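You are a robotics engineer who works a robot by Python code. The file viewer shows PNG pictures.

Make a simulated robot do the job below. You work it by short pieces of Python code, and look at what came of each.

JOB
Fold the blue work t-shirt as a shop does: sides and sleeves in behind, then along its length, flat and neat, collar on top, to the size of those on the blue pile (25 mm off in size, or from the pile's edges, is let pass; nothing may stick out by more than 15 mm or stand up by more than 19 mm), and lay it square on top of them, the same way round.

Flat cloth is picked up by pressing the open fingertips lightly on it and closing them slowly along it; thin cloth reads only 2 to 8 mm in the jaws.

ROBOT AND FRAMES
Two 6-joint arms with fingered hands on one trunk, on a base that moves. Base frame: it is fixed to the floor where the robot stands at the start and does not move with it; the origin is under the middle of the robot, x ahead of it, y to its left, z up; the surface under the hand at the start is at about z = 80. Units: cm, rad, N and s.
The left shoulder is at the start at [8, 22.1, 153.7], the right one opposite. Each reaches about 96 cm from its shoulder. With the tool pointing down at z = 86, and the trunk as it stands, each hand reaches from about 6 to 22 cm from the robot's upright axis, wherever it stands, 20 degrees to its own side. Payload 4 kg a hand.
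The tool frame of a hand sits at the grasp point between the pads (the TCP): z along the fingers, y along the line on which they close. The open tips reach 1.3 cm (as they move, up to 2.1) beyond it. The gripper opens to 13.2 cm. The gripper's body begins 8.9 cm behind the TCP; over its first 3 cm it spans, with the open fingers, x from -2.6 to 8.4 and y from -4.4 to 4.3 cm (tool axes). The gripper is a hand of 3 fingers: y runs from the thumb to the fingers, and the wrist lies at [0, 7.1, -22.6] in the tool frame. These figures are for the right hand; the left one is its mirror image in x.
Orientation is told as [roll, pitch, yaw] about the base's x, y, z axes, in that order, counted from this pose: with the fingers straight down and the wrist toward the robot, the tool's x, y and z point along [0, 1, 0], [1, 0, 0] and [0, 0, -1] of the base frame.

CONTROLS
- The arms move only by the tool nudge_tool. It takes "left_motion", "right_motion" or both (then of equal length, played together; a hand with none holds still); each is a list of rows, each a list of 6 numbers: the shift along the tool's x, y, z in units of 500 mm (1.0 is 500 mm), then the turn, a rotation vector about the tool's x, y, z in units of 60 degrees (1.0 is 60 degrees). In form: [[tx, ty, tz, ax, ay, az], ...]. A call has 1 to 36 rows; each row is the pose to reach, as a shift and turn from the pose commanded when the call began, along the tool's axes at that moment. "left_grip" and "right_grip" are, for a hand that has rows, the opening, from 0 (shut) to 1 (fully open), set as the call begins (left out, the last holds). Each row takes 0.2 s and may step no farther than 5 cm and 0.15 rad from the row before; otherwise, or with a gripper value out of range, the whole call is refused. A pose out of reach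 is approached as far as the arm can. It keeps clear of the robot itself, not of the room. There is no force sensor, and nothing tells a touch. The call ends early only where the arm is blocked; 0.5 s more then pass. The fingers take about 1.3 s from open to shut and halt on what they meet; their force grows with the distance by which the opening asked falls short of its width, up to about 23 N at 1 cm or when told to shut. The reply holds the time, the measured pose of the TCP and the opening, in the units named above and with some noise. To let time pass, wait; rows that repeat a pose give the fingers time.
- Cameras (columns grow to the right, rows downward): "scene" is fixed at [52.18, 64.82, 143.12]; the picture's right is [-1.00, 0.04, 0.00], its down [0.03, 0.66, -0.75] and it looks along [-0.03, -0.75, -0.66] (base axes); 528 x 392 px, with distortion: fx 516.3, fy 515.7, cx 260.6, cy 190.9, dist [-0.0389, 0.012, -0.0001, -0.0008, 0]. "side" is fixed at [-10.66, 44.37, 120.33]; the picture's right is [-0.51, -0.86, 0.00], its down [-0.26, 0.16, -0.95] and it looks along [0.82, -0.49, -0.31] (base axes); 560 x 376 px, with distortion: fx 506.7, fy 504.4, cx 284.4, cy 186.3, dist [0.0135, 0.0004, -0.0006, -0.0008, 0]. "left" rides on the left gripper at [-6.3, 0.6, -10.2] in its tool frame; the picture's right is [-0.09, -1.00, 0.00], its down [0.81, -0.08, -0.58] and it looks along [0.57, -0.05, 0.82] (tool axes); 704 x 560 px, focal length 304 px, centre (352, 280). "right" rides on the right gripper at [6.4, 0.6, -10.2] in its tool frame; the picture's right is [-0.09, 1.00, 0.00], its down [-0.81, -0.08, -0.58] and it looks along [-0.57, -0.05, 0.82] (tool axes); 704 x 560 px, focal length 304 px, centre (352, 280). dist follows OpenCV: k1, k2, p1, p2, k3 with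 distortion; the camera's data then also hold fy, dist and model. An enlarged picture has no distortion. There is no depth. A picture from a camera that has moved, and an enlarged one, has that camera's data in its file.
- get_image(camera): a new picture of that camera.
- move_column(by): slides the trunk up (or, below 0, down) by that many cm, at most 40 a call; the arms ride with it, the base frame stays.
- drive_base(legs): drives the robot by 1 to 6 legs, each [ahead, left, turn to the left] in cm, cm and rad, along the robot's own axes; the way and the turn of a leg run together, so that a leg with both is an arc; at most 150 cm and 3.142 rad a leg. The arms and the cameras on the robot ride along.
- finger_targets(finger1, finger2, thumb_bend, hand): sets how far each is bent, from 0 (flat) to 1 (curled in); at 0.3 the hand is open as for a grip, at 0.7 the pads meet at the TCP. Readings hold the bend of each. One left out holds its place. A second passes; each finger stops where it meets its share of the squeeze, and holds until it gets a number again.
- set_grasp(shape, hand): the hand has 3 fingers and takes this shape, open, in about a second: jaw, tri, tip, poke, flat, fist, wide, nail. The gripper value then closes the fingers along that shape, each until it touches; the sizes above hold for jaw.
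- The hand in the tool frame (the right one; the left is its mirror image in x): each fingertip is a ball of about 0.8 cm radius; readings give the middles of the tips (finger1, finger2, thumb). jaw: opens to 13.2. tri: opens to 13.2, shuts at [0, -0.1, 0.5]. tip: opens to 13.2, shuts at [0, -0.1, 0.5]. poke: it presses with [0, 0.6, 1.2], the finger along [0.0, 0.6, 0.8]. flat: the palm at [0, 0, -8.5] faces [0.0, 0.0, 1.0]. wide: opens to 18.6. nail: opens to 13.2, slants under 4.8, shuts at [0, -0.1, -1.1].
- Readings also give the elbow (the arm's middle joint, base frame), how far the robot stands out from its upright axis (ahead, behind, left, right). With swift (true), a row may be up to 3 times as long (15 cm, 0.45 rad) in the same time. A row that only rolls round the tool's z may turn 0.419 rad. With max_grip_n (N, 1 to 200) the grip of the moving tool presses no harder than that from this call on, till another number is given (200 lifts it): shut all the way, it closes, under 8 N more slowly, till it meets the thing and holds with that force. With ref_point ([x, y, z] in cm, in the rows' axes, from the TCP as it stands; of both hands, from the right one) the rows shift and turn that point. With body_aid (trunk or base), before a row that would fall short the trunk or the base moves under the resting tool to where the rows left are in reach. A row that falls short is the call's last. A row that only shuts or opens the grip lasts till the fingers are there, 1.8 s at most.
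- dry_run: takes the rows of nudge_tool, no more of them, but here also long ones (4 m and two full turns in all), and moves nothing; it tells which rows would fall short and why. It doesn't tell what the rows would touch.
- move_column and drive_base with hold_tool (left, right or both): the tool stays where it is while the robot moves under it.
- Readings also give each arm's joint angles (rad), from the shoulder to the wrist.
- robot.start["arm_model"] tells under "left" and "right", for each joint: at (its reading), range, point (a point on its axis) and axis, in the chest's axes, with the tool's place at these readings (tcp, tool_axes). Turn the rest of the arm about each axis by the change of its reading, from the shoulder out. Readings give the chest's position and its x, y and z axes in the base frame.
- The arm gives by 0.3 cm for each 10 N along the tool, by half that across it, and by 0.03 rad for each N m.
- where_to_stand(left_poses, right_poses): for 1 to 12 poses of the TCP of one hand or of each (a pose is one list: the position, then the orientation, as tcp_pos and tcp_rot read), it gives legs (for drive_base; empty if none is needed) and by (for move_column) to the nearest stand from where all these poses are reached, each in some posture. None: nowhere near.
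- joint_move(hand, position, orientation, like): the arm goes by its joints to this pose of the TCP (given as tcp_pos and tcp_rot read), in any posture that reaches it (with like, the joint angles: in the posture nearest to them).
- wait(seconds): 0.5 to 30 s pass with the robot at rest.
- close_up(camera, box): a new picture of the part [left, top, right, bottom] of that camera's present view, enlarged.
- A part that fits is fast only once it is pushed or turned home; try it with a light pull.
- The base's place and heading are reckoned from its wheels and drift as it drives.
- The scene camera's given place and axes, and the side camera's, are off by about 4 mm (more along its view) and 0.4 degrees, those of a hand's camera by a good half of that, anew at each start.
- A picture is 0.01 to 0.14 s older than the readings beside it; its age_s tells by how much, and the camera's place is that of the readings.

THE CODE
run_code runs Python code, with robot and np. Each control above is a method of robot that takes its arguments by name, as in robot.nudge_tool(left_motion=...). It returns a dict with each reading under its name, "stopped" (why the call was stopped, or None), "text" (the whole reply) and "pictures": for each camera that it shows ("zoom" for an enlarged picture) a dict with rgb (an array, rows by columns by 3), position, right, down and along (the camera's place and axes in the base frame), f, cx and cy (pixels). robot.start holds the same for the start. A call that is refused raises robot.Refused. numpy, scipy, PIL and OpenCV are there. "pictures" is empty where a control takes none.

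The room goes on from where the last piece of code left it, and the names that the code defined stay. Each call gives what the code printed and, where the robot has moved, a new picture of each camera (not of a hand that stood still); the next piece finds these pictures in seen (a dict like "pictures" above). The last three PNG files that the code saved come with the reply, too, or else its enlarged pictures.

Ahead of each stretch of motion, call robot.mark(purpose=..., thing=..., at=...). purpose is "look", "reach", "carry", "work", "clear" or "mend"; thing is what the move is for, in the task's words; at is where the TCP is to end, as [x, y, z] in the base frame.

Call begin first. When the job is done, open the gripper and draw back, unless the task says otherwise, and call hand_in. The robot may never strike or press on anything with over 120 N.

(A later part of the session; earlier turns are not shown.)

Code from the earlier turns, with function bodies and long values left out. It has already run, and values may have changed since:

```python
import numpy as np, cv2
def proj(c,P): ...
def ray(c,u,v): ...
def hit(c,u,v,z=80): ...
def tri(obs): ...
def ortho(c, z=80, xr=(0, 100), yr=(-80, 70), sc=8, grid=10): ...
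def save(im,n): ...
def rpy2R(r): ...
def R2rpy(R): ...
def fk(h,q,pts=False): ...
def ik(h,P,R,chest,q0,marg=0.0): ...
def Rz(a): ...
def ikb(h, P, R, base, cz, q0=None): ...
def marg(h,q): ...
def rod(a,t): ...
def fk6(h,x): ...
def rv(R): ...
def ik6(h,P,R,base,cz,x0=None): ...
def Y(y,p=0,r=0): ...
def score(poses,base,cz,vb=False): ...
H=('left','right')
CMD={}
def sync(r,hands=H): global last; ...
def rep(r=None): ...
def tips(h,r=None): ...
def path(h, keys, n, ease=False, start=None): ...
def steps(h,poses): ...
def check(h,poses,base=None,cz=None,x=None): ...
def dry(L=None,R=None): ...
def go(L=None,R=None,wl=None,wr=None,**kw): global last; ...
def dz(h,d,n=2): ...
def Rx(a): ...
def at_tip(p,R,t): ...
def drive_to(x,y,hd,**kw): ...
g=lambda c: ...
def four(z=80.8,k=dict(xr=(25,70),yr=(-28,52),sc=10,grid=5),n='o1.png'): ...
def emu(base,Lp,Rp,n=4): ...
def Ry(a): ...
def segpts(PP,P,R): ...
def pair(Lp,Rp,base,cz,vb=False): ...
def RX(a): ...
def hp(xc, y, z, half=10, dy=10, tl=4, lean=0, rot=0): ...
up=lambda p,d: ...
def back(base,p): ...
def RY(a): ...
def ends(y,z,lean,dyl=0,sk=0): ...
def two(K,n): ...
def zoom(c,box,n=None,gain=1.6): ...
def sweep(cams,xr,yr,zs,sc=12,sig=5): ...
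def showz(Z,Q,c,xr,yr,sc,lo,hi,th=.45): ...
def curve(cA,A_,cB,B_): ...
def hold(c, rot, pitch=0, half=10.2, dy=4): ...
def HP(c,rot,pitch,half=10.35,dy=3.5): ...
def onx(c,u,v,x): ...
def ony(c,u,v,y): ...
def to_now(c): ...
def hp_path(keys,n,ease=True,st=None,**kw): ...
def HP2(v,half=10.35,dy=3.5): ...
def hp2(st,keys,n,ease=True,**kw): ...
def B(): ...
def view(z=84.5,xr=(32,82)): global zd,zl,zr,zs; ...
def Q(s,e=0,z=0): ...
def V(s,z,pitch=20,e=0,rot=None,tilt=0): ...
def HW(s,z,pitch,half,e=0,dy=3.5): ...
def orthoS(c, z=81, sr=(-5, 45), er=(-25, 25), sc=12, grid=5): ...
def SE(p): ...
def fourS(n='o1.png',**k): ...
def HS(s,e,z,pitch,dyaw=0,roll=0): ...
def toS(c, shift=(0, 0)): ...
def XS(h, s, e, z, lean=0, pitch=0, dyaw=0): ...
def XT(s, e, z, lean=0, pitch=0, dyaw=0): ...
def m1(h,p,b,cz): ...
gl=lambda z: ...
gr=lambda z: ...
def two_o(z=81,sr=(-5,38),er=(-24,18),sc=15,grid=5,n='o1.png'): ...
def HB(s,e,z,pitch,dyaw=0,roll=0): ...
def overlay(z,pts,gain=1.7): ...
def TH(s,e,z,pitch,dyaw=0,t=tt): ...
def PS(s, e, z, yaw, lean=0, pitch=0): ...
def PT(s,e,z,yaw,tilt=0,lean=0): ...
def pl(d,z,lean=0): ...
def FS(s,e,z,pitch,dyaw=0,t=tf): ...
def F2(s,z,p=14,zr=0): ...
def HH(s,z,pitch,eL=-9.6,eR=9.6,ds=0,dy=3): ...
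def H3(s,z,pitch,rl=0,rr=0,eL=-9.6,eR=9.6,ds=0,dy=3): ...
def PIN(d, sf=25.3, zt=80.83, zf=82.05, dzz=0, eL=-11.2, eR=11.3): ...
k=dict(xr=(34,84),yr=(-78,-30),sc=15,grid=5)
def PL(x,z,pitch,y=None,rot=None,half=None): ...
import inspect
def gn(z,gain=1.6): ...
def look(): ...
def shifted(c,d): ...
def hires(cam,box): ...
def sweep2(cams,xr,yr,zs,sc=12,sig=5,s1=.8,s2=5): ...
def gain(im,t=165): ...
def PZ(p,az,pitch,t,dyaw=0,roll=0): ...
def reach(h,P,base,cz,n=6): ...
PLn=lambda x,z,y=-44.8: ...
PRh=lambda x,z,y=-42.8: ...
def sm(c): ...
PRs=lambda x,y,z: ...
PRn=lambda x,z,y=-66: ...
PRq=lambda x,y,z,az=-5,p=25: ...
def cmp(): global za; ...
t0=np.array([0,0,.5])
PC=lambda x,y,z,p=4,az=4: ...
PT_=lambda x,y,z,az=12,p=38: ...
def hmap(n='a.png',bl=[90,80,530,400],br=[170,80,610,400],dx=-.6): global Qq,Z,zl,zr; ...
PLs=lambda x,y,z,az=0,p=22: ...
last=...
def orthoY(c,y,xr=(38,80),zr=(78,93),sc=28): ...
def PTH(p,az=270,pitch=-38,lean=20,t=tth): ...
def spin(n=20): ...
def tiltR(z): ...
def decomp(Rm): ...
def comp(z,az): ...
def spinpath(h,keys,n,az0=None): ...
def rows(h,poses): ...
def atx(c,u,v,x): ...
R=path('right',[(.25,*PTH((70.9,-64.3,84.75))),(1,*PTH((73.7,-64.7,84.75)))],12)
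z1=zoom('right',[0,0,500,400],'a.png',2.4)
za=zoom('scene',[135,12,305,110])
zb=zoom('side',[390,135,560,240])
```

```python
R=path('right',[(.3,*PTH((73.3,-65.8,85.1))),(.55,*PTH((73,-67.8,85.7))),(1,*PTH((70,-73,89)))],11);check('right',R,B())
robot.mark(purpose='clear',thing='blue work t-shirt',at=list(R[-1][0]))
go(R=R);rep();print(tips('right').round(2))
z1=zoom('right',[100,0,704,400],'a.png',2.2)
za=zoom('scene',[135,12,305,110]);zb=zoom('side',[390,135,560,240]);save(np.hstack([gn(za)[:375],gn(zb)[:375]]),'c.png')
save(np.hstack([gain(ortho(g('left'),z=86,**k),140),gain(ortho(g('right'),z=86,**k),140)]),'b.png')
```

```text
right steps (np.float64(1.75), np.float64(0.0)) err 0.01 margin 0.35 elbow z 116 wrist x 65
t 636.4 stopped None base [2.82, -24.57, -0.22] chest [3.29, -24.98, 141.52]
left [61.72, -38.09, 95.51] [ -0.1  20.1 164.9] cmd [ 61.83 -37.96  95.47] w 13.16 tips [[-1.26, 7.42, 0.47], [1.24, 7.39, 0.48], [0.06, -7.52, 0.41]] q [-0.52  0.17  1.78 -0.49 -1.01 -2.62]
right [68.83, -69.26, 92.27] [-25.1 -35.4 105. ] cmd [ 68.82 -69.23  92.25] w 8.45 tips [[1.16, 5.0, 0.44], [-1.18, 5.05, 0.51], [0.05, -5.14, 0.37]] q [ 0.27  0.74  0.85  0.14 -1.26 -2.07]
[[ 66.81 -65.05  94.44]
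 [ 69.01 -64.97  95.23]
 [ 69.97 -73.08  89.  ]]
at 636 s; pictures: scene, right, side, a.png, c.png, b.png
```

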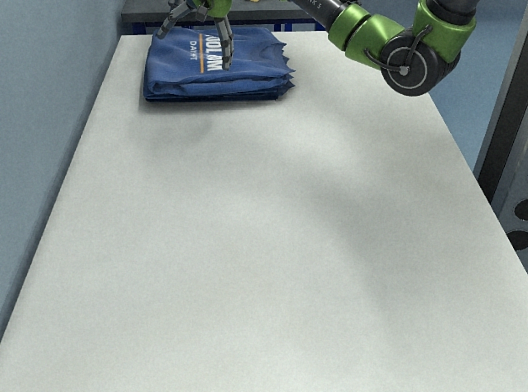

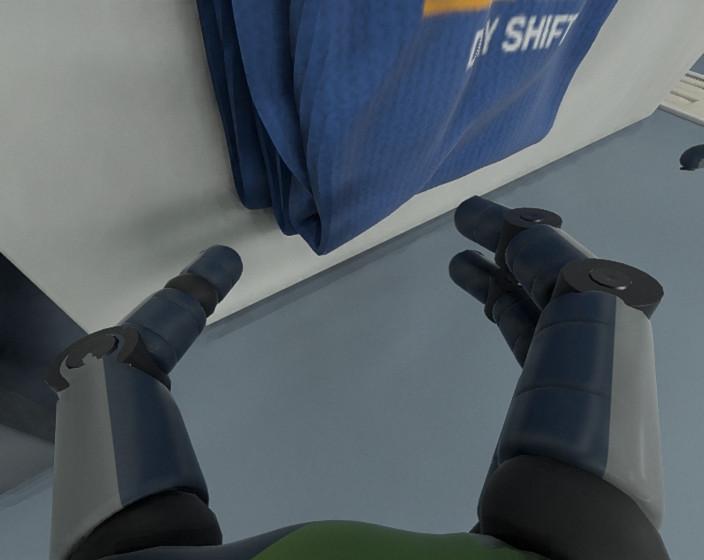

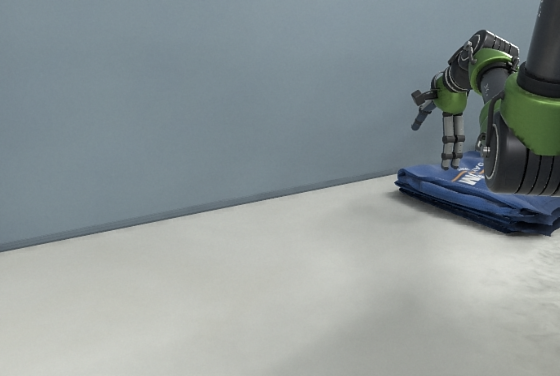

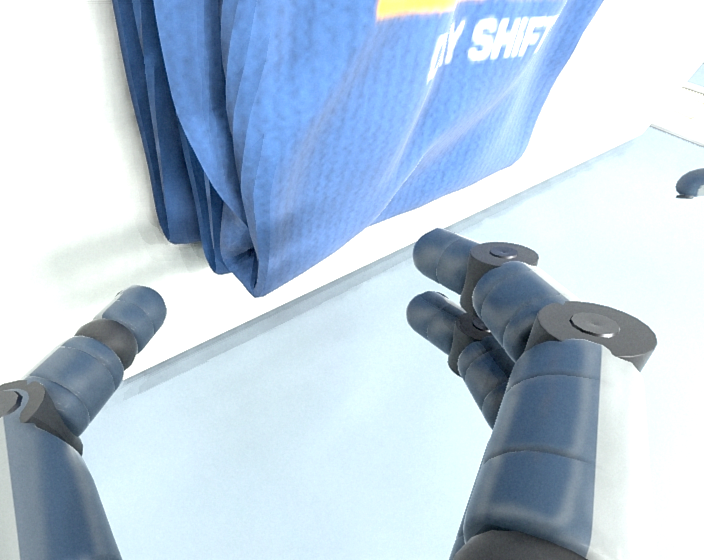

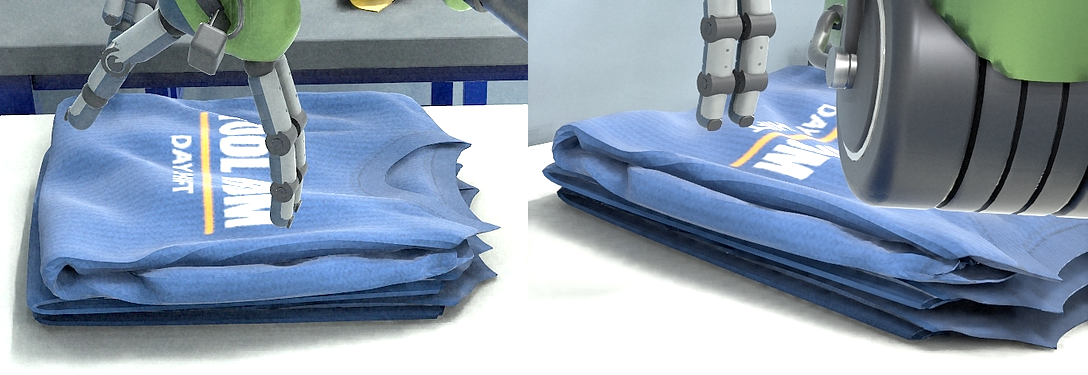

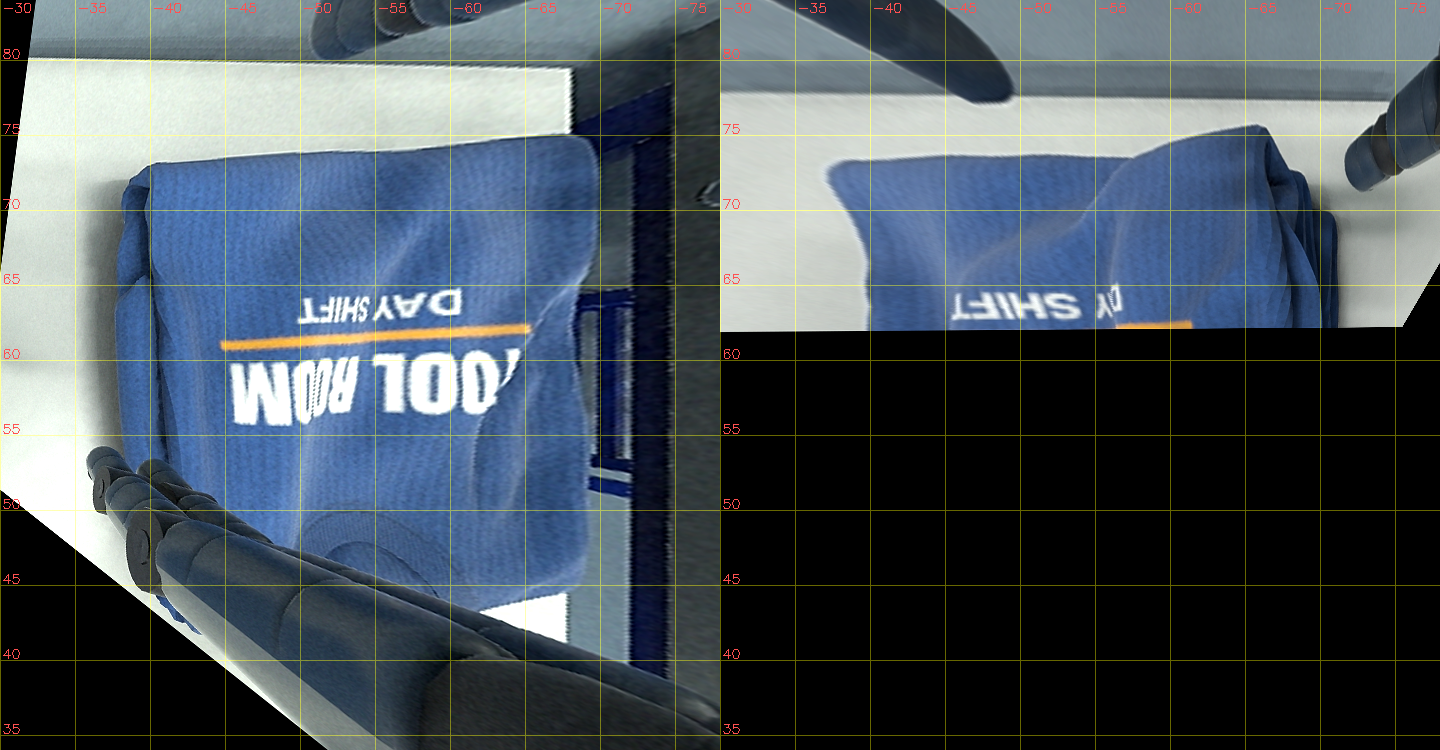

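```python
cl=hires('left',[130,130,480,480]);cr=hires('right',[220,0,640,280])
Z,Qq=sweep2([cl,shifted(cr,[-.3,0,0])],(58,78),(-72,-38),np.arange(83,91.5,.1),sc=22,sig=14,s1=1.5,s2=9)
save(showz(Z,Qq,cl,(58,78),(-72,-38),22,83,91,th=.35),'a.png')
def oq(c,x,y,z=86): return (c,*proj(c,np.array([x,y,z],float)))
cL,cR=g('left'),g('right')
for n,a_,b_ in [('line R',(62.05,-65.3),(62.35,-61.4)),('nose R',(74.7,-68.8),(75.6,-66.0)),('nose L',(73,-40.2),(73,-38)),('T of shift',(62.7,-50.3),(62.9,-45.8))]:
    p,e=tri([oq(cL,*a_),oq(cR,*b_)]);print(n,p.round(1),np.round(e,2))
```

```text
line R [ 62.  -62.9  87.3] [0.1 0.1]
nose R [ 74.  -66.9  87.1] [0.12 0.12]
nose L [ 72.4 -39.9  86.6] [0.09 0.09]
T of shift [ 62.5 -49.   87.3] [0.05 0.05]
at 636 s; pictures: a.png
```

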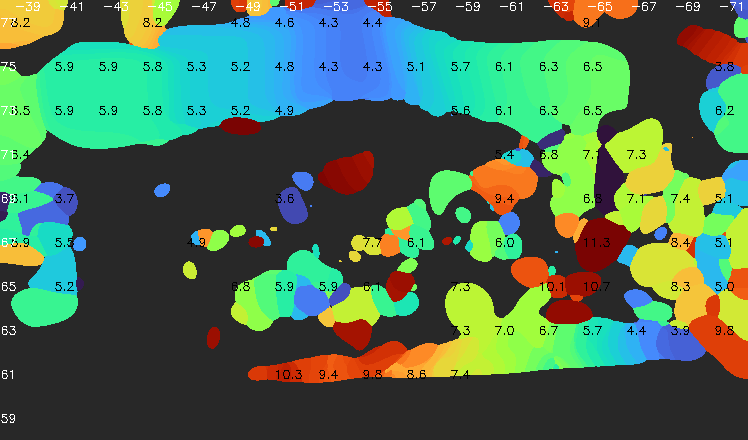

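```python
t12=np.array([0,6.83,.52])
PRw=lambda x,y,z: PTH((x,y,z),az=273,pitch=0,lean=10,t=t12)
PLw=lambda x,y,z: PZ((x,y,z),9,0,t0)
P=PLw(56.5,-35,84.75);print('L tips',[(P[0]+P[1]@np.array(t)).round(1) for t in[(1.2,5.6,.5),(-1.2,5.6,.5),(0,-5.6,.4)]])
R=path('right',[(.6,*PRw(60,-72.5,90)),(1,*PRw(57,-71.8,84.95))],12,ease=True)
L=path('left',[(.6,*PLw(57,-34.3,89.5)),(1,*PLw(56.5,-34.6,84.8))],12,ease=True)
check('left',L,B());check('right',R,B());d=dry(L,R);print(d['text'][:500])
```

```text
L tips [array([ 51.2, -37.1,  84.8]), array([ 50.8, -34.7,  84.8]), array([ 62. , -34.1,  84.8])]
left steps (np.float64(1.4), np.float64(0.105)) err 0.01 margin 0.43 elbow z 105 wrist x 50
right steps (np.float64(2.41), np.float64(0.133)) err 0.01 margin 0.65 elbow z 108 wrist x 60
every row is in reach
left fingertips at the last pose, as now bent (base frame): [[48.9, -34.7, 84.8], [49.3, -37.0, 84.8], [63.8, -33.5, 84.9]]
right fingertips at the last pose, as now bent (base frame): [[55.9, -73.7, 84.8], [58.3, -73.6, 85.2], [57.6, -83.9, 85.2]]
at 636 s; pictures: scene, side
```

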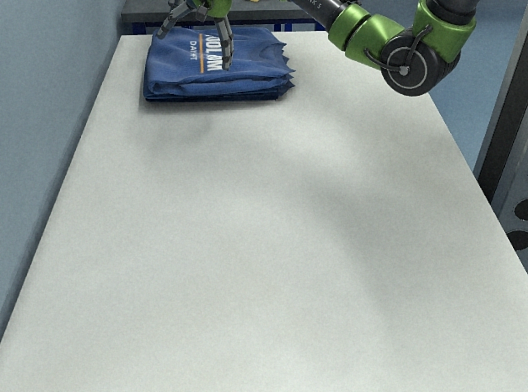

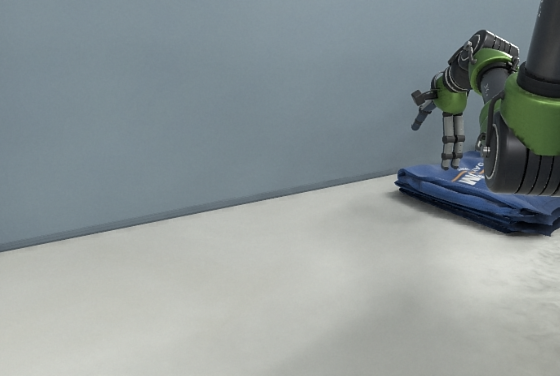

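```python
PLw=lambda x,y,z: PZ((x,y,z),-3,0,t0)
R=path('right',[(.6,*PRw(60,-72.3,90)),(1,*PRw(57,-71.3,85.0))],12,ease=True)
L=path('left',[(.6,*PLw(57,-35.2,89.5)),(1,*PLw(56.5,-35.6,84.85))],12,ease=True)
check('left',L,B());check('right',R,B())
robot.mark(purpose='reach',thing='sides of the blue work t-shirt',at=list(L[-1][0]))
go(L,R,wl=9.6,wr=12)
z0=g('left');za=zoom('scene',[130,10,300,110]);A0=gn(za)
L=path('left',[(1,*PLw(56.5,-39.0,84.85))],9,ease=True);R=path('right',[(1,*PRw(57,-68.7,85.0))],9,ease=True)
robot.mark(purpose='work',thing='sides of the blue work t-shirt',at=list(L[-1][0]))
go(L,R);rep()
for h in H: print(tips(h).round(2))
cmp()
kk=dict(xr=(38,78),yr=(-50,-32),sc=20,grid=2)
save(np.hstack([gain(ortho(z0,z=85,**kk),140),gain(ortho(g('left'),z=85,**kk),140),gain(ortho(g('right'),z=85,xr=(38,78),yr=(-76,-58),sc=20,grid=2),140)]),'c.png')
```

```text
left steps (np.float64(1.32), np.float64(0.078)) err 0.01 margin 0.40 elbow z 105 wrist x 50
right steps (np.float64(2.37), np.float64(0.133)) err 0.01 margin 0.65 elbow z 108 wrist x 60
t 641.6 stopped None base [2.82, -24.57, -0.22] chest [3.25, -24.97, 141.52]
left [56.39, -39.12, 85.4] [  0.    0.1 176.7] cmd [ 56.5  -39.    85.35] w 9.48 tips [[-1.21, 5.46, 0.47], [1.16, 5.62, 0.48], [0.07, -5.73, 0.35]] q [-0.57  0.26  1.48 -0.48 -1.21 -2.36]
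right [57.26, -75.6, 85.64] [-10.2   0.3  92.9] cmd [ 57.26 -75.52  85.57] w 11.99 tips [[1.21, 6.77, 0.46], [-1.19, 6.85, 0.43], [0.01, -6.87, 0.36]] q [ 0.2   0.35  1.34 -0.58 -1.25 -1.91]
[[ 51.01 -37.6   84.92]
 [ 50.71 -39.95  84.91]
 [ 62.11 -39.52  85.06]]
[[ 55.81 -68.9   84.94]
 [ 58.16 -68.7   85.39]
 [ 57.66 -82.46  85.32]]
at 642 s; pictures: scene, right, left, side, b.png, c.png
```

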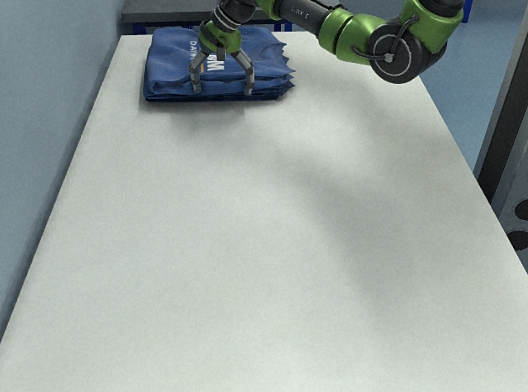

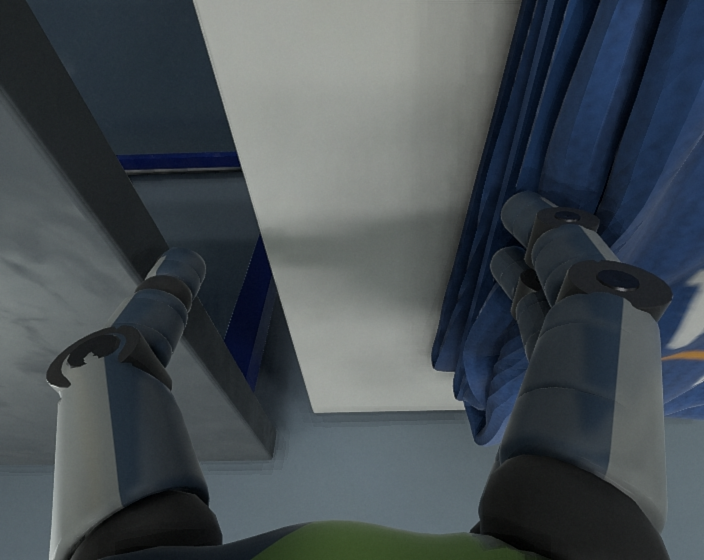

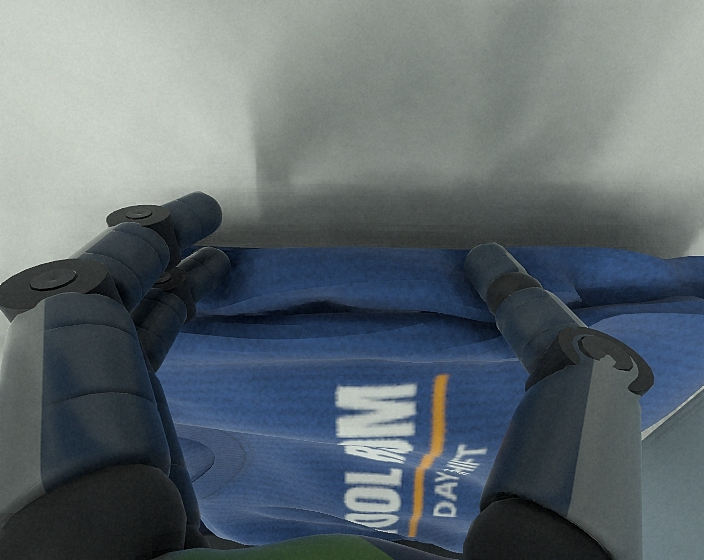

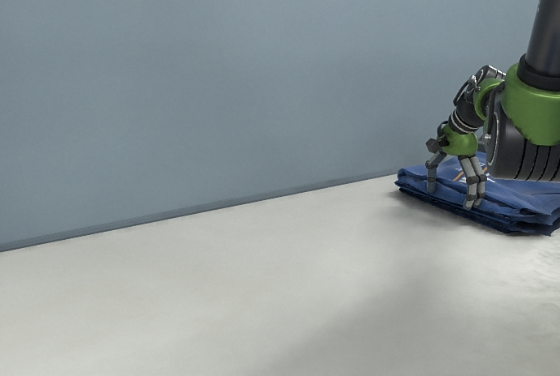

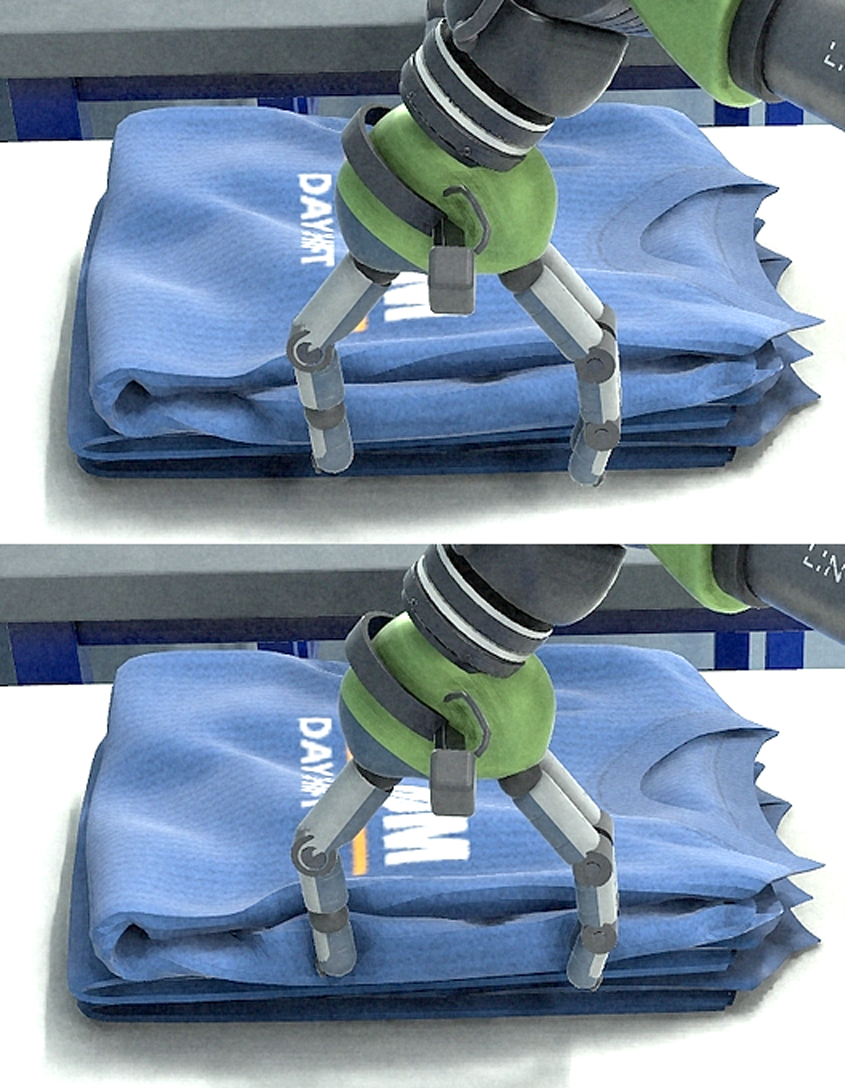

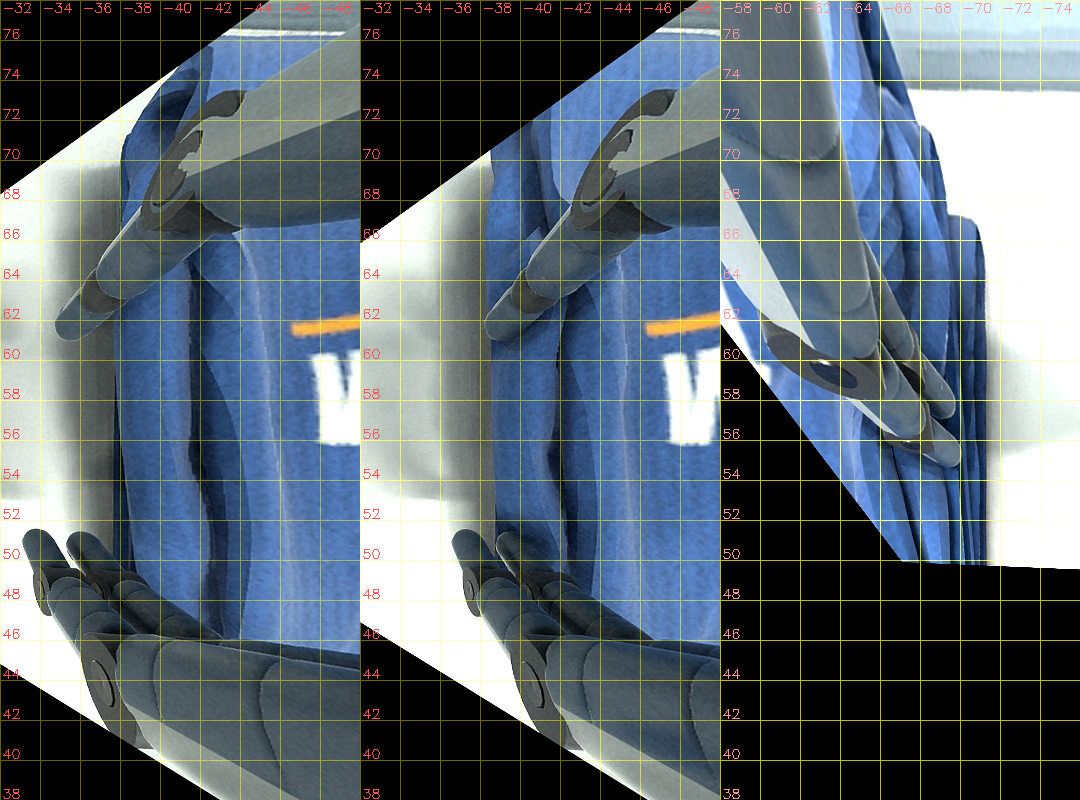

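```python
t65=np.array([0,4.08,.55])
PLt=lambda x,y,z,az=-88,p=45: PZ((x,y,z),az,p,t65)
P0,R0=CMD['left'];P1,R1=PLt(61,-36.3,86.6)
L=spinpath('left',[(.25,P0+[0,3,1.5],R0[:,2],-3),(.65,P1+[-1,4,3],(0.05,-.45,-.9),-60),(1,P1,R1[:,2],-88)],16)
check('left',L,B());check('left',L+[PLt(61,-43.3,85.2),PLt(53,-37,87),PLt(53,-43.5,85.2)],B())
print(np.abs(L[-1][1]-R1).max(),dry(L)['text'][:300])
print(min((p+r@np.array(t))[2] for p,r in L[4:] for t in [(0,-4.1,.4)]),[(p+r@np.array((0,-4.1,.4))).round(1) for p,r in L[3::3]])
```

```text
left steps (np.float64(1.93), np.float64(3.089)) err 12.00 margin 0.00 elbow z 106 wrist x 64
left steps (np.float64(10.34), np.float64(3.089)) err 12.00 margin 0.00 elbow z 104 wrist x 64
2.220446049250313e-16 left hand would fall short: row 1, 2, 3, 4, 5, 6, 7, 8, 9, 10, 11 (row 1: joint 5 at its end (1 is at the shoulder); short by 0.4 cm and 1.518 rad; another posture of the arm reaches the last pose; with body_aid the robot looks for a place from which the rows are in reach)
left fingertips at the las
80.9298595009677 [array([ 52.4, -36.1,  86.4]), array([ 54. , -30.8,  86.3]), array([ 58.3, -26. ,  85. ]), array([ 60.3, -27.3,  83.1]), array([ 61.2, -30.4,  80.9])]
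at 642 s; pictures: scene, side
```

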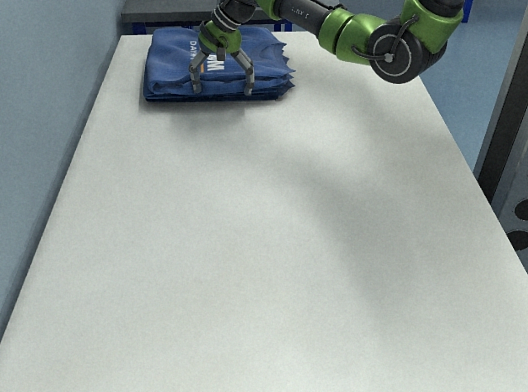

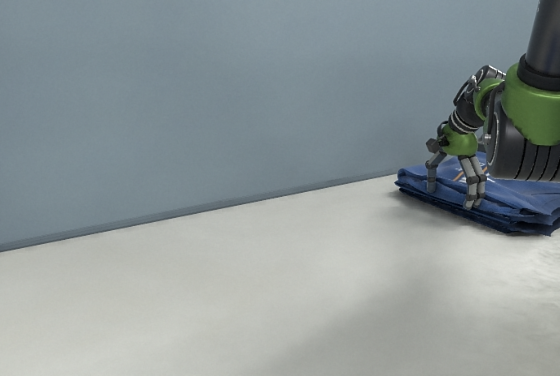

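```python
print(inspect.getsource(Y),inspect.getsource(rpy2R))
R0=np.array([[0,1,0],[1,0,0],[0,0,-1.]])
print(np.abs(rpy2R(last['left_tcp_rot'])-CMD['left'][1]).max(),np.abs(rpy2R(last['right_tcp_rot'])-CMD['right'][1]).max())
P0,Rc=CMD['left'];P1,R1=PLt(61,-36.3,86.6)
L=spinpath('left',[(.25,P0+[0,3,1.5],Rc[:,2],-3),(.65,P1+[-1,4,3],(0.05,-.45,-.9),-60),(1,P1,R1[:,2],-88)],18)
check('left',L,B());check('left',L+[PLt(61,-43.3,85.2),PLt(53,-37,87),PLt(53,-43.5,85.2)],B())
print(np.abs(L[-1][1]-R1).max(),dry(L)['text'][:300])
print([(p+r@np.array((0,-4.1,.4))).round(1) for p,r in L[2::3]])
print([(p+r@np.array((1.2,4.1,.4))).round(1) for p,r in L[2::3]])
```

```text
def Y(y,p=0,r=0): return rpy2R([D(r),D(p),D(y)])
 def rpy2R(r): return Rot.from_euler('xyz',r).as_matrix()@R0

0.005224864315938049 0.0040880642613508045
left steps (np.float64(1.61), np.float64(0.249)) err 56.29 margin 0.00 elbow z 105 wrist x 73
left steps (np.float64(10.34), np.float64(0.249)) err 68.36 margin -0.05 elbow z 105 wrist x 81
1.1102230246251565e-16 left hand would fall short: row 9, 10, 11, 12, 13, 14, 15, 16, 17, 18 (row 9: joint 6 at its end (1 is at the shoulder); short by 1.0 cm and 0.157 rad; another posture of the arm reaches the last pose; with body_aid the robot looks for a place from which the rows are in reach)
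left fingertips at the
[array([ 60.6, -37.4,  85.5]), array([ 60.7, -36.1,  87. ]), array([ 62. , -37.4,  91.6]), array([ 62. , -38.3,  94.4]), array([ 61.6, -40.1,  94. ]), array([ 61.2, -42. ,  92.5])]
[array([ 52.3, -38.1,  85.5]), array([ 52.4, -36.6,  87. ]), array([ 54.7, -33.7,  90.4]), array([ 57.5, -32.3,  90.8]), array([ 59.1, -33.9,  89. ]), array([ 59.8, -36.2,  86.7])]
at 642 s; pictures: scene, side
```

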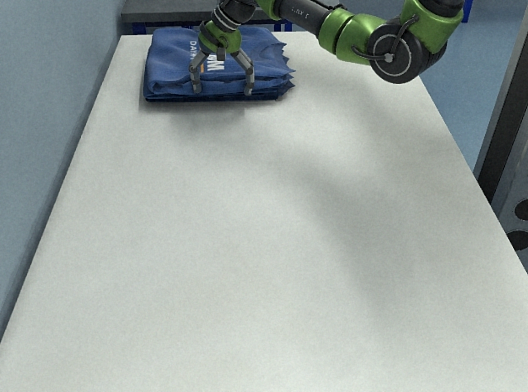

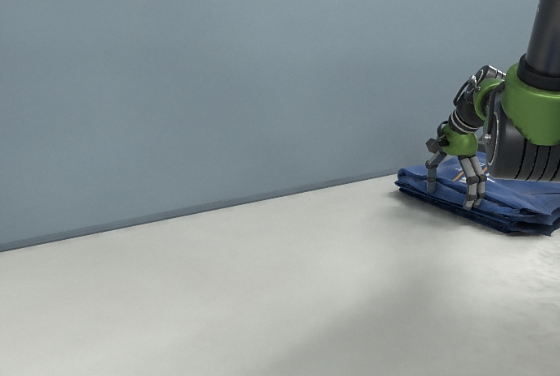

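```python
t13t=np.array([0,-7.0,.4])
def PLt(x,y,z,az=20,zd=(.15,-.84,-.52)):
    Rm=comp(zd,az);return (at_tip(np.array([x,y,z],float),Rm,t13t),Rm)
for az in [-20,20,25]:
    P,Rm=PLt(61,-43.3,85.2,az);print(az,'fingers',[(P+Rm@np.array(t)).round(1) for t in[(1.2,7,.5),(-1.2,7,.5)]],'cam',(P+Rm@[-6.3,.6,-10.2]).round(1),'body',[(P+Rm@[-8.4,y,-8.9]).round(1) for y in(-4.4,4.3)],'wrist',(P+Rm@[0,7.1,-22.6]).round(1))
for az in [-20,20]:
    P1,R1=PLt(61,-36,86.8,az)
    L=spinpath('left',[(.3,P0+[0,3.5,1.8],(0.03,-.15,-1),0),(1,P1,R1[:,2],az)],14)
    check('left',L,B());check('left',L+[PLt(61,-43.3,85.2,az),PLt(53,-37,87,az),PLt(53,-43.5,85.2,az)],B())
```

```text
-20 fingers [array([ 48. , -42.6,  80. ]), array([ 48.9, -41.3,  78.3])] cam [ 55.2 -30.2  82.8] body [array([ 60.8, -30.7,  82.7]), array([ 52.9, -29.8,  79. ])] wrist [ 44.9 -22.5  91.1]
20 fingers [array([ 48. , -47.6,  88.2]), array([ 47.3, -46.5,  86.2])] cam [ 50.5 -33.4  86.5] body [array([ 54.9, -32.2,  83.4]), array([ 46.6, -34.4,  84.6])] wrist [ 44.1 -27.6  99.2]
25 fingers [array([ 48.4, -48.1,  89.2]), array([ 47.6, -47.1,  87.2])] cam [ 50.2 -33.8  87.2] body [array([ 54.3, -32.5,  83.7]), array([ 46.3, -35.1,  85.6])] wrist [ 44.5 -28.2 100.3]
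left steps (np.float64(1.03), np.float64(0.127)) err 33.56 margin 0.00 elbow z 104 wrist x 49
left steps (np.float64(10.34), np.float64(0.127)) err 43.20 margin 0.00 elbow z 104 wrist x 50
left steps (np.float64(1.03), np.float64(0.125)) err 0.00 margin 0.62 elbow z 104 wrist x 49
left steps (np.float64(10.34), np.float64(0.125)) err 0.00 margin 0.62 elbow z 104 wrist x 49
at 642 s; pictures: none, as the robot has not moved
```

```python
def PLt(x,y,z,az=37,zd=(.08,-.85,-.52)):
    Rm=comp(zd,az);return (at_tip(np.array([x,y,z],float),Rm,t13t),Rm)
P,Rm=PLt(61,-43.3,85.2);print('fingers',[(P+Rm@np.array(t)).round(1) for t in[(1.2,7,.5),(-1.2,7,.5)]],'cam',(P+Rm@[-6.3,.6,-10.2]).round(1),'body',[(P+Rm@[-8.4,y,-8.9]).round(1) for y in(-4.4,4.3)],'thumb knuckle',(P+Rm@[0,-7.2,-5]).round(1))
P1,R1=PLt(61.5,-36.2,86.6)
L=spinpath('left',[(.3,P0+[0,3.5,2.5],(0.02,-.15,-1),2),(1,P1,R1[:,2],37)],16)
check('left',L,B());check('left',L+[PLt(61,-43.3,85.2),PLt(53,-37,87),PLt(53,-43.5,85.2)],B())
print([(p+r@np.array((0,-7,.4))).round(1) for p,r in L[2::3]]);print([(p+r@np.array((1.2,7,.4))).round(1) for p,r in L[2::3]]);print([(p+r@np.array((-1.2,7,.4))).round(1) for p,r in L[2::3]])
d=dry(L);print(d['text'][:200])
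```

```text
fingers [array([ 50.2, -48.8,  92.3]), array([ 48.8, -47.8,  90.5])] cam [ 50.4 -34.5  89.5] body [array([ 53.4, -33. ,  85.1]), array([ 46.2, -36.1,  89. ])] thumb knuckle [ 60.7 -38.6  87.9]
left steps (np.float64(0.98), np.float64(0.123)) err 0.00 margin 0.62 elbow z 104 wrist x 49
left steps (np.float64(10.34), np.float64(0.123)) err 0.00 margin 0.61 elbow z 104 wrist x 49
[array([ 63.5, -36.9,  86.4]), array([ 63.5, -35.2,  87.8]), array([ 63.2, -34.5,  88.4]), array([ 62.6, -34.4,  88.1]), array([ 61.8, -35.7,  87. ])]
[array([ 49.5, -37.8,  86.4]), array([ 49.6, -37.2,  87.8]), array([ 49.7, -38.3,  89.4]), array([ 50.1, -39.9,  91.4]), array([ 50.5, -41.2,  93.3])]
[array([ 49.5, -35.4,  86.2]), array([ 49.5, -34.8,  87.4]), array([ 49.3, -36.1,  88.5]), array([ 49.2, -38.2,  90. ]), array([ 49.3, -40.1,  91.6])]
every row is in reach
left fingertips at the last pose, as now bent (base frame): [[50.5, -40.3, 91.3], [51.7, -41.3, 93.1], [60.4, -36.8, 87.2]]
at 642 s; pictures: scene, side
```

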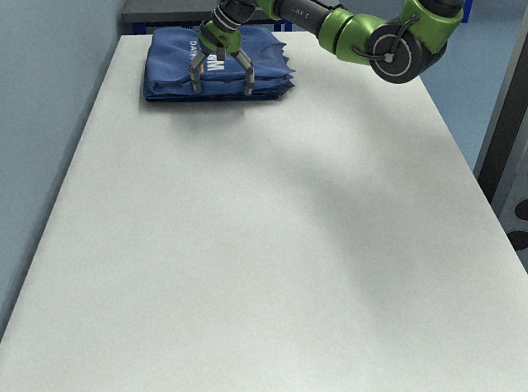

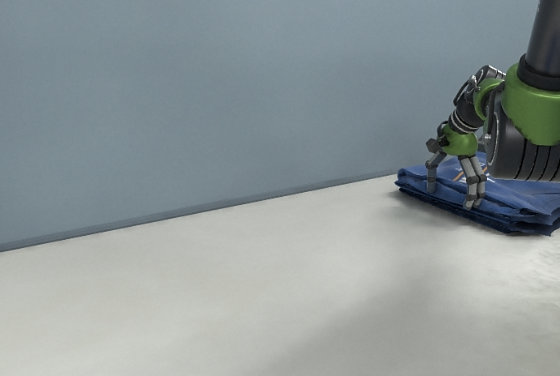

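```python
t8t=np.array([0,-4.9,.38])
def PLt(x,y,z,az=42,zd=(.25,-.86,-.44)):
    Rm=comp(zd,az);return (at_tip(np.array([x,y,z],float),Rm,t8t),Rm)
P,Rm=PLt(61,-43.3,85.2);print('fingers',[(P+Rm@np.array(t)).round(1) for t in[(1.2,4.8,.5),(-1.2,4.8,.5)]],'cam',(P+Rm@[-6.3,.6,-10.2]).round(1),'body',[(P+Rm@[-8.4,y,-8.9]).round(1) for y in(-4.4,4.3)],'thumb joint',(P+Rm@[0,-6,-2.7]).round(1),'wrist',(P+Rm@[0,7.1,-22.6]).round(1))
P1,R1=PLt(61.5,-36.0,86.6)
L=spinpath('left',[(.3,P0+[0,3.5,2.5],(0.03,-.15,-1),2),(1,P1,R1[:,2],42)],17)
check('left',L,B());check('left',L+[PLt(61,-43.3,85.2),PLt(53,-37,87),PLt(53,-43.5,85.2)],B())
d=dry(L);print(d['text'][:200])
if 'short' not in d['text']:
    robot.mark(purpose='reach',thing='left side of the blue work t-shirt',at=list(L[-1][0]))
    go(L,wl=8);rep();print(tips('left').round(1))
    look();z1=zoom('left',[100,100,640,460],'b.png',2.2)
```

```text
fingers [array([ 53.8, -47.9,  89.9]), array([ 52.5, -47.3,  88. ])] cam [ 50.6 -34.9  86.9] body [array([ 53.8, -33.3,  82.7]), array([ 46.8, -37.1,  86.1])] thumb joint [ 61.1 -40.2  86.1] wrist [ 45.5 -28.7 100. ]
left steps (np.float64(0.95), np.float64(0.131)) err 0.00 margin 0.62 elbow z 104 wrist x 49
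left steps (np.float64(10.34), np.float64(0.131)) err 0.00 margin 0.62 elbow z 104 wrist x 49
every row is in reach
left fingertips at the last pose, as now bent (base frame): [[52.4, -40.4, 89.7], [53.6, -41.1, 91.6], [62.1, -35.8, 86.3]]
t 645.5 stopped None base [2.82, -24.57, -0.22] chest [3.2, -24.89, 141.52]
left [57.37, -37.85, 88.71] [  61.3  -22.7 -151.7] cmd [ 57.43 -37.81  88.68] w 7.94 tips [[-1.2, 4.81, 0.5], [1.26, 4.83, 0.47], [0.02, -4.86, 0.4]] q [-0.28 -0.1   1.71 -0.02 -0.67 -1.53]
right [57.25, -75.51, 85.64] [-10.1   0.3  92.9] cmd [ 57.26 -75.52  85.57] w 11.99 tips [[1.21, 6.77, 0.46], [-1.19, 6.85, 0.43], [0.01, -6.87, 0.36]] q [ 0.19  0.35  1.33 -0.58 -1.25 -1.9 ]
[[ 53.  -40.1  89.4]
 [ 54.2 -40.7  91.4]
 [ 61.4 -36.1  86.7]]
at 646 s; pictures: scene, left, side, a.png, b.png
```

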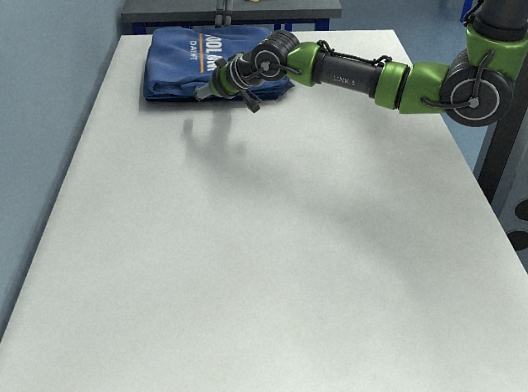

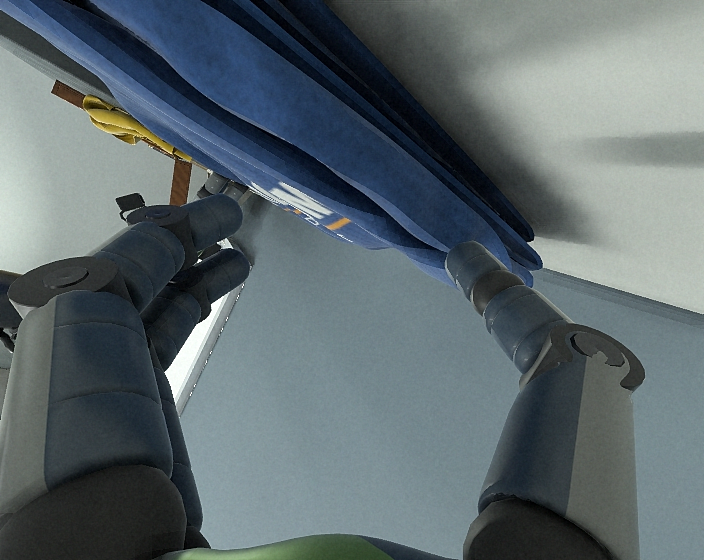

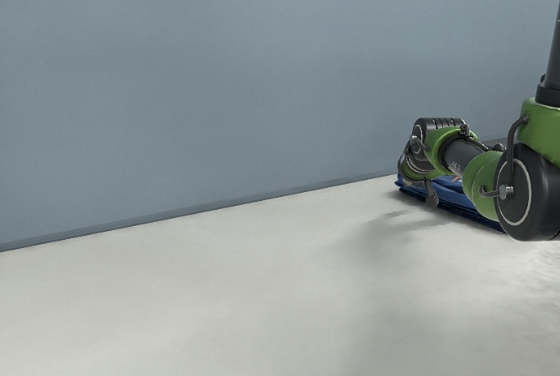

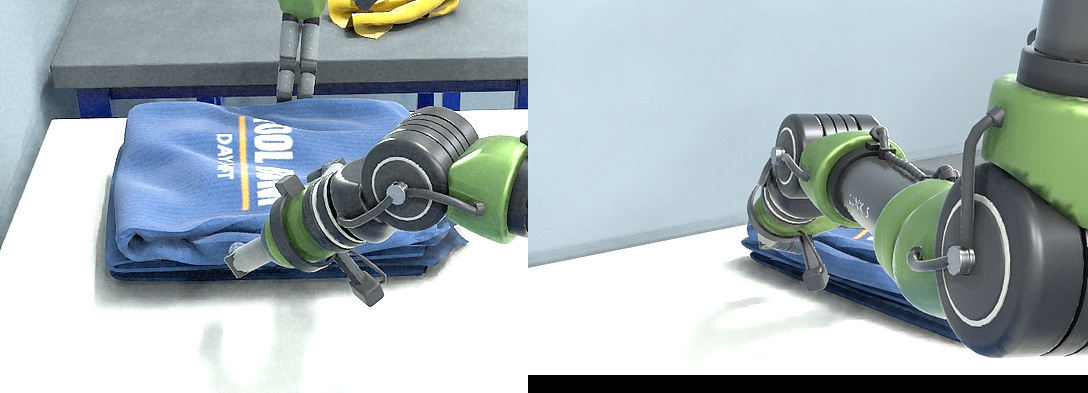

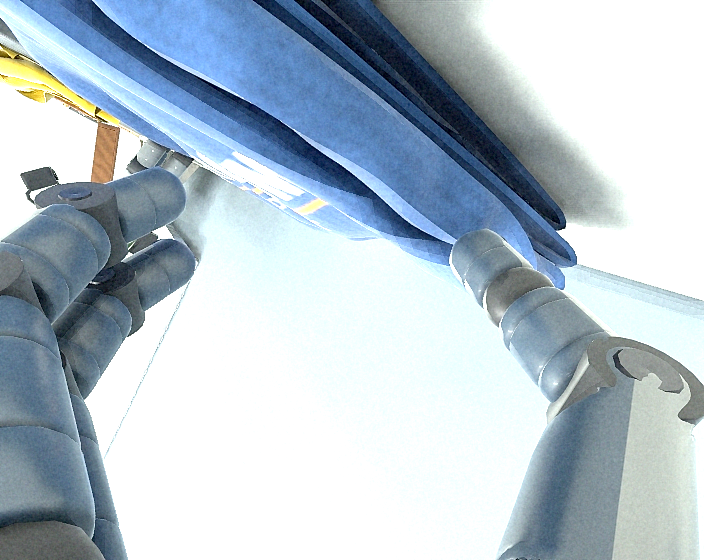

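```python
save(np.vstack([orthoY(g('left'),-40,xr=(44,80),zr=(79,91),sc=32),orthoY(g('left'),-48.5,xr=(44,80),zr=(84,91),sc=32)]),'a.png');print(g('left')['position'])
```

```text
[ 50.98 -27.69  88.25]
at 646 s; pictures: a.png
```

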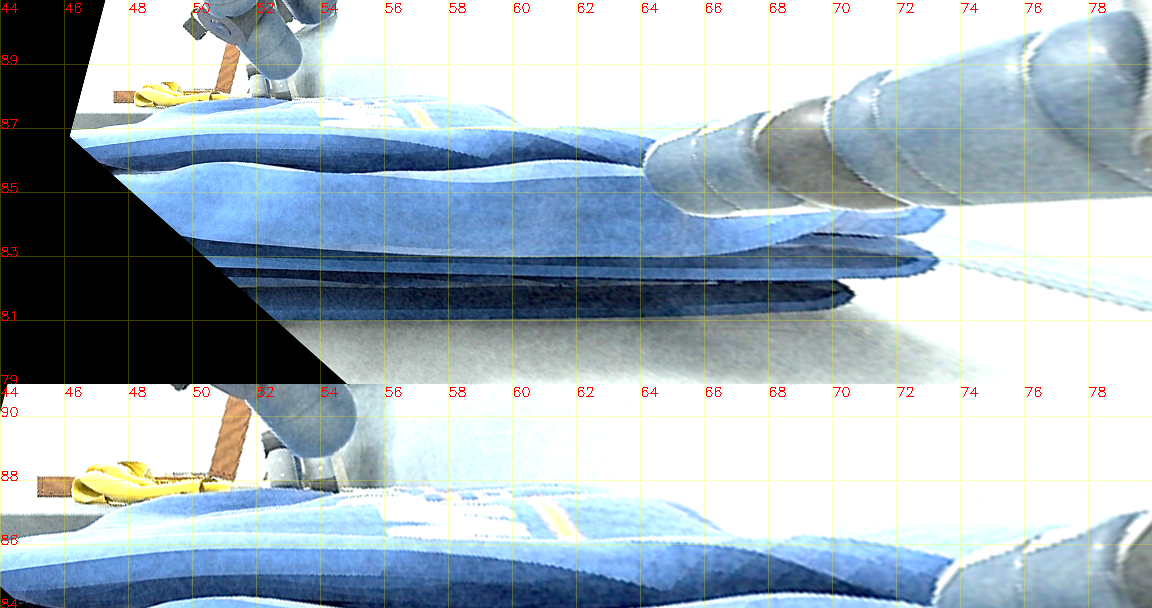

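```python
za=zoom('scene',[130,10,300,110]);A0=gn(za)
L=path('left',[(.2,*PLt(61,-38.3,86.6)),(.4,*PLt(61,-39.5,85.3)),(1,*PLt(61,-43.6,85.2))],14);check('left',L,B())
robot.mark(purpose='work',thing='left side of the blue work t-shirt',at=list(L[-1][0]))
go(L);rep();print(tips('left').round(2))
cmp();z1=zoom('left',[100,60,640,420],'a.png',2.2)
```

```text
left steps (np.float64(1.0), np.float64(0.0)) err 0.01 margin 0.86 elbow z 104 wrist x 46
t 648.9 stopped None base [2.82, -24.57, -0.22] chest [3.2, -24.89, 141.52]
left [56.88, -45.45, 87.33] [  61.2  -22.5 -151.5] cmd [ 56.93 -45.41  87.28] w 7.94 tips [[-1.2, 4.81, 0.5], [1.26, 4.83, 0.47], [0.02, -4.86, 0.4]] q [-0.47  0.01  1.56 -0.27 -0.65 -1.22]
right [57.25, -75.51, 85.65] [-10.1   0.3  92.9] cmd [ 57.26 -75.52  85.57] w 11.99 tips [[1.21, 6.77, 0.46], [-1.19, 6.85, 0.43], [0.01, -6.87, 0.36]] q [ 0.19  0.35  1.33 -0.58 -1.25 -1.9 ]
[[ 52.47 -47.68  87.98]
 [ 53.74 -48.31  89.99]
 [ 60.94 -43.66  85.31]]
at 649 s; pictures: scene, left, side, b.png, a.png
```

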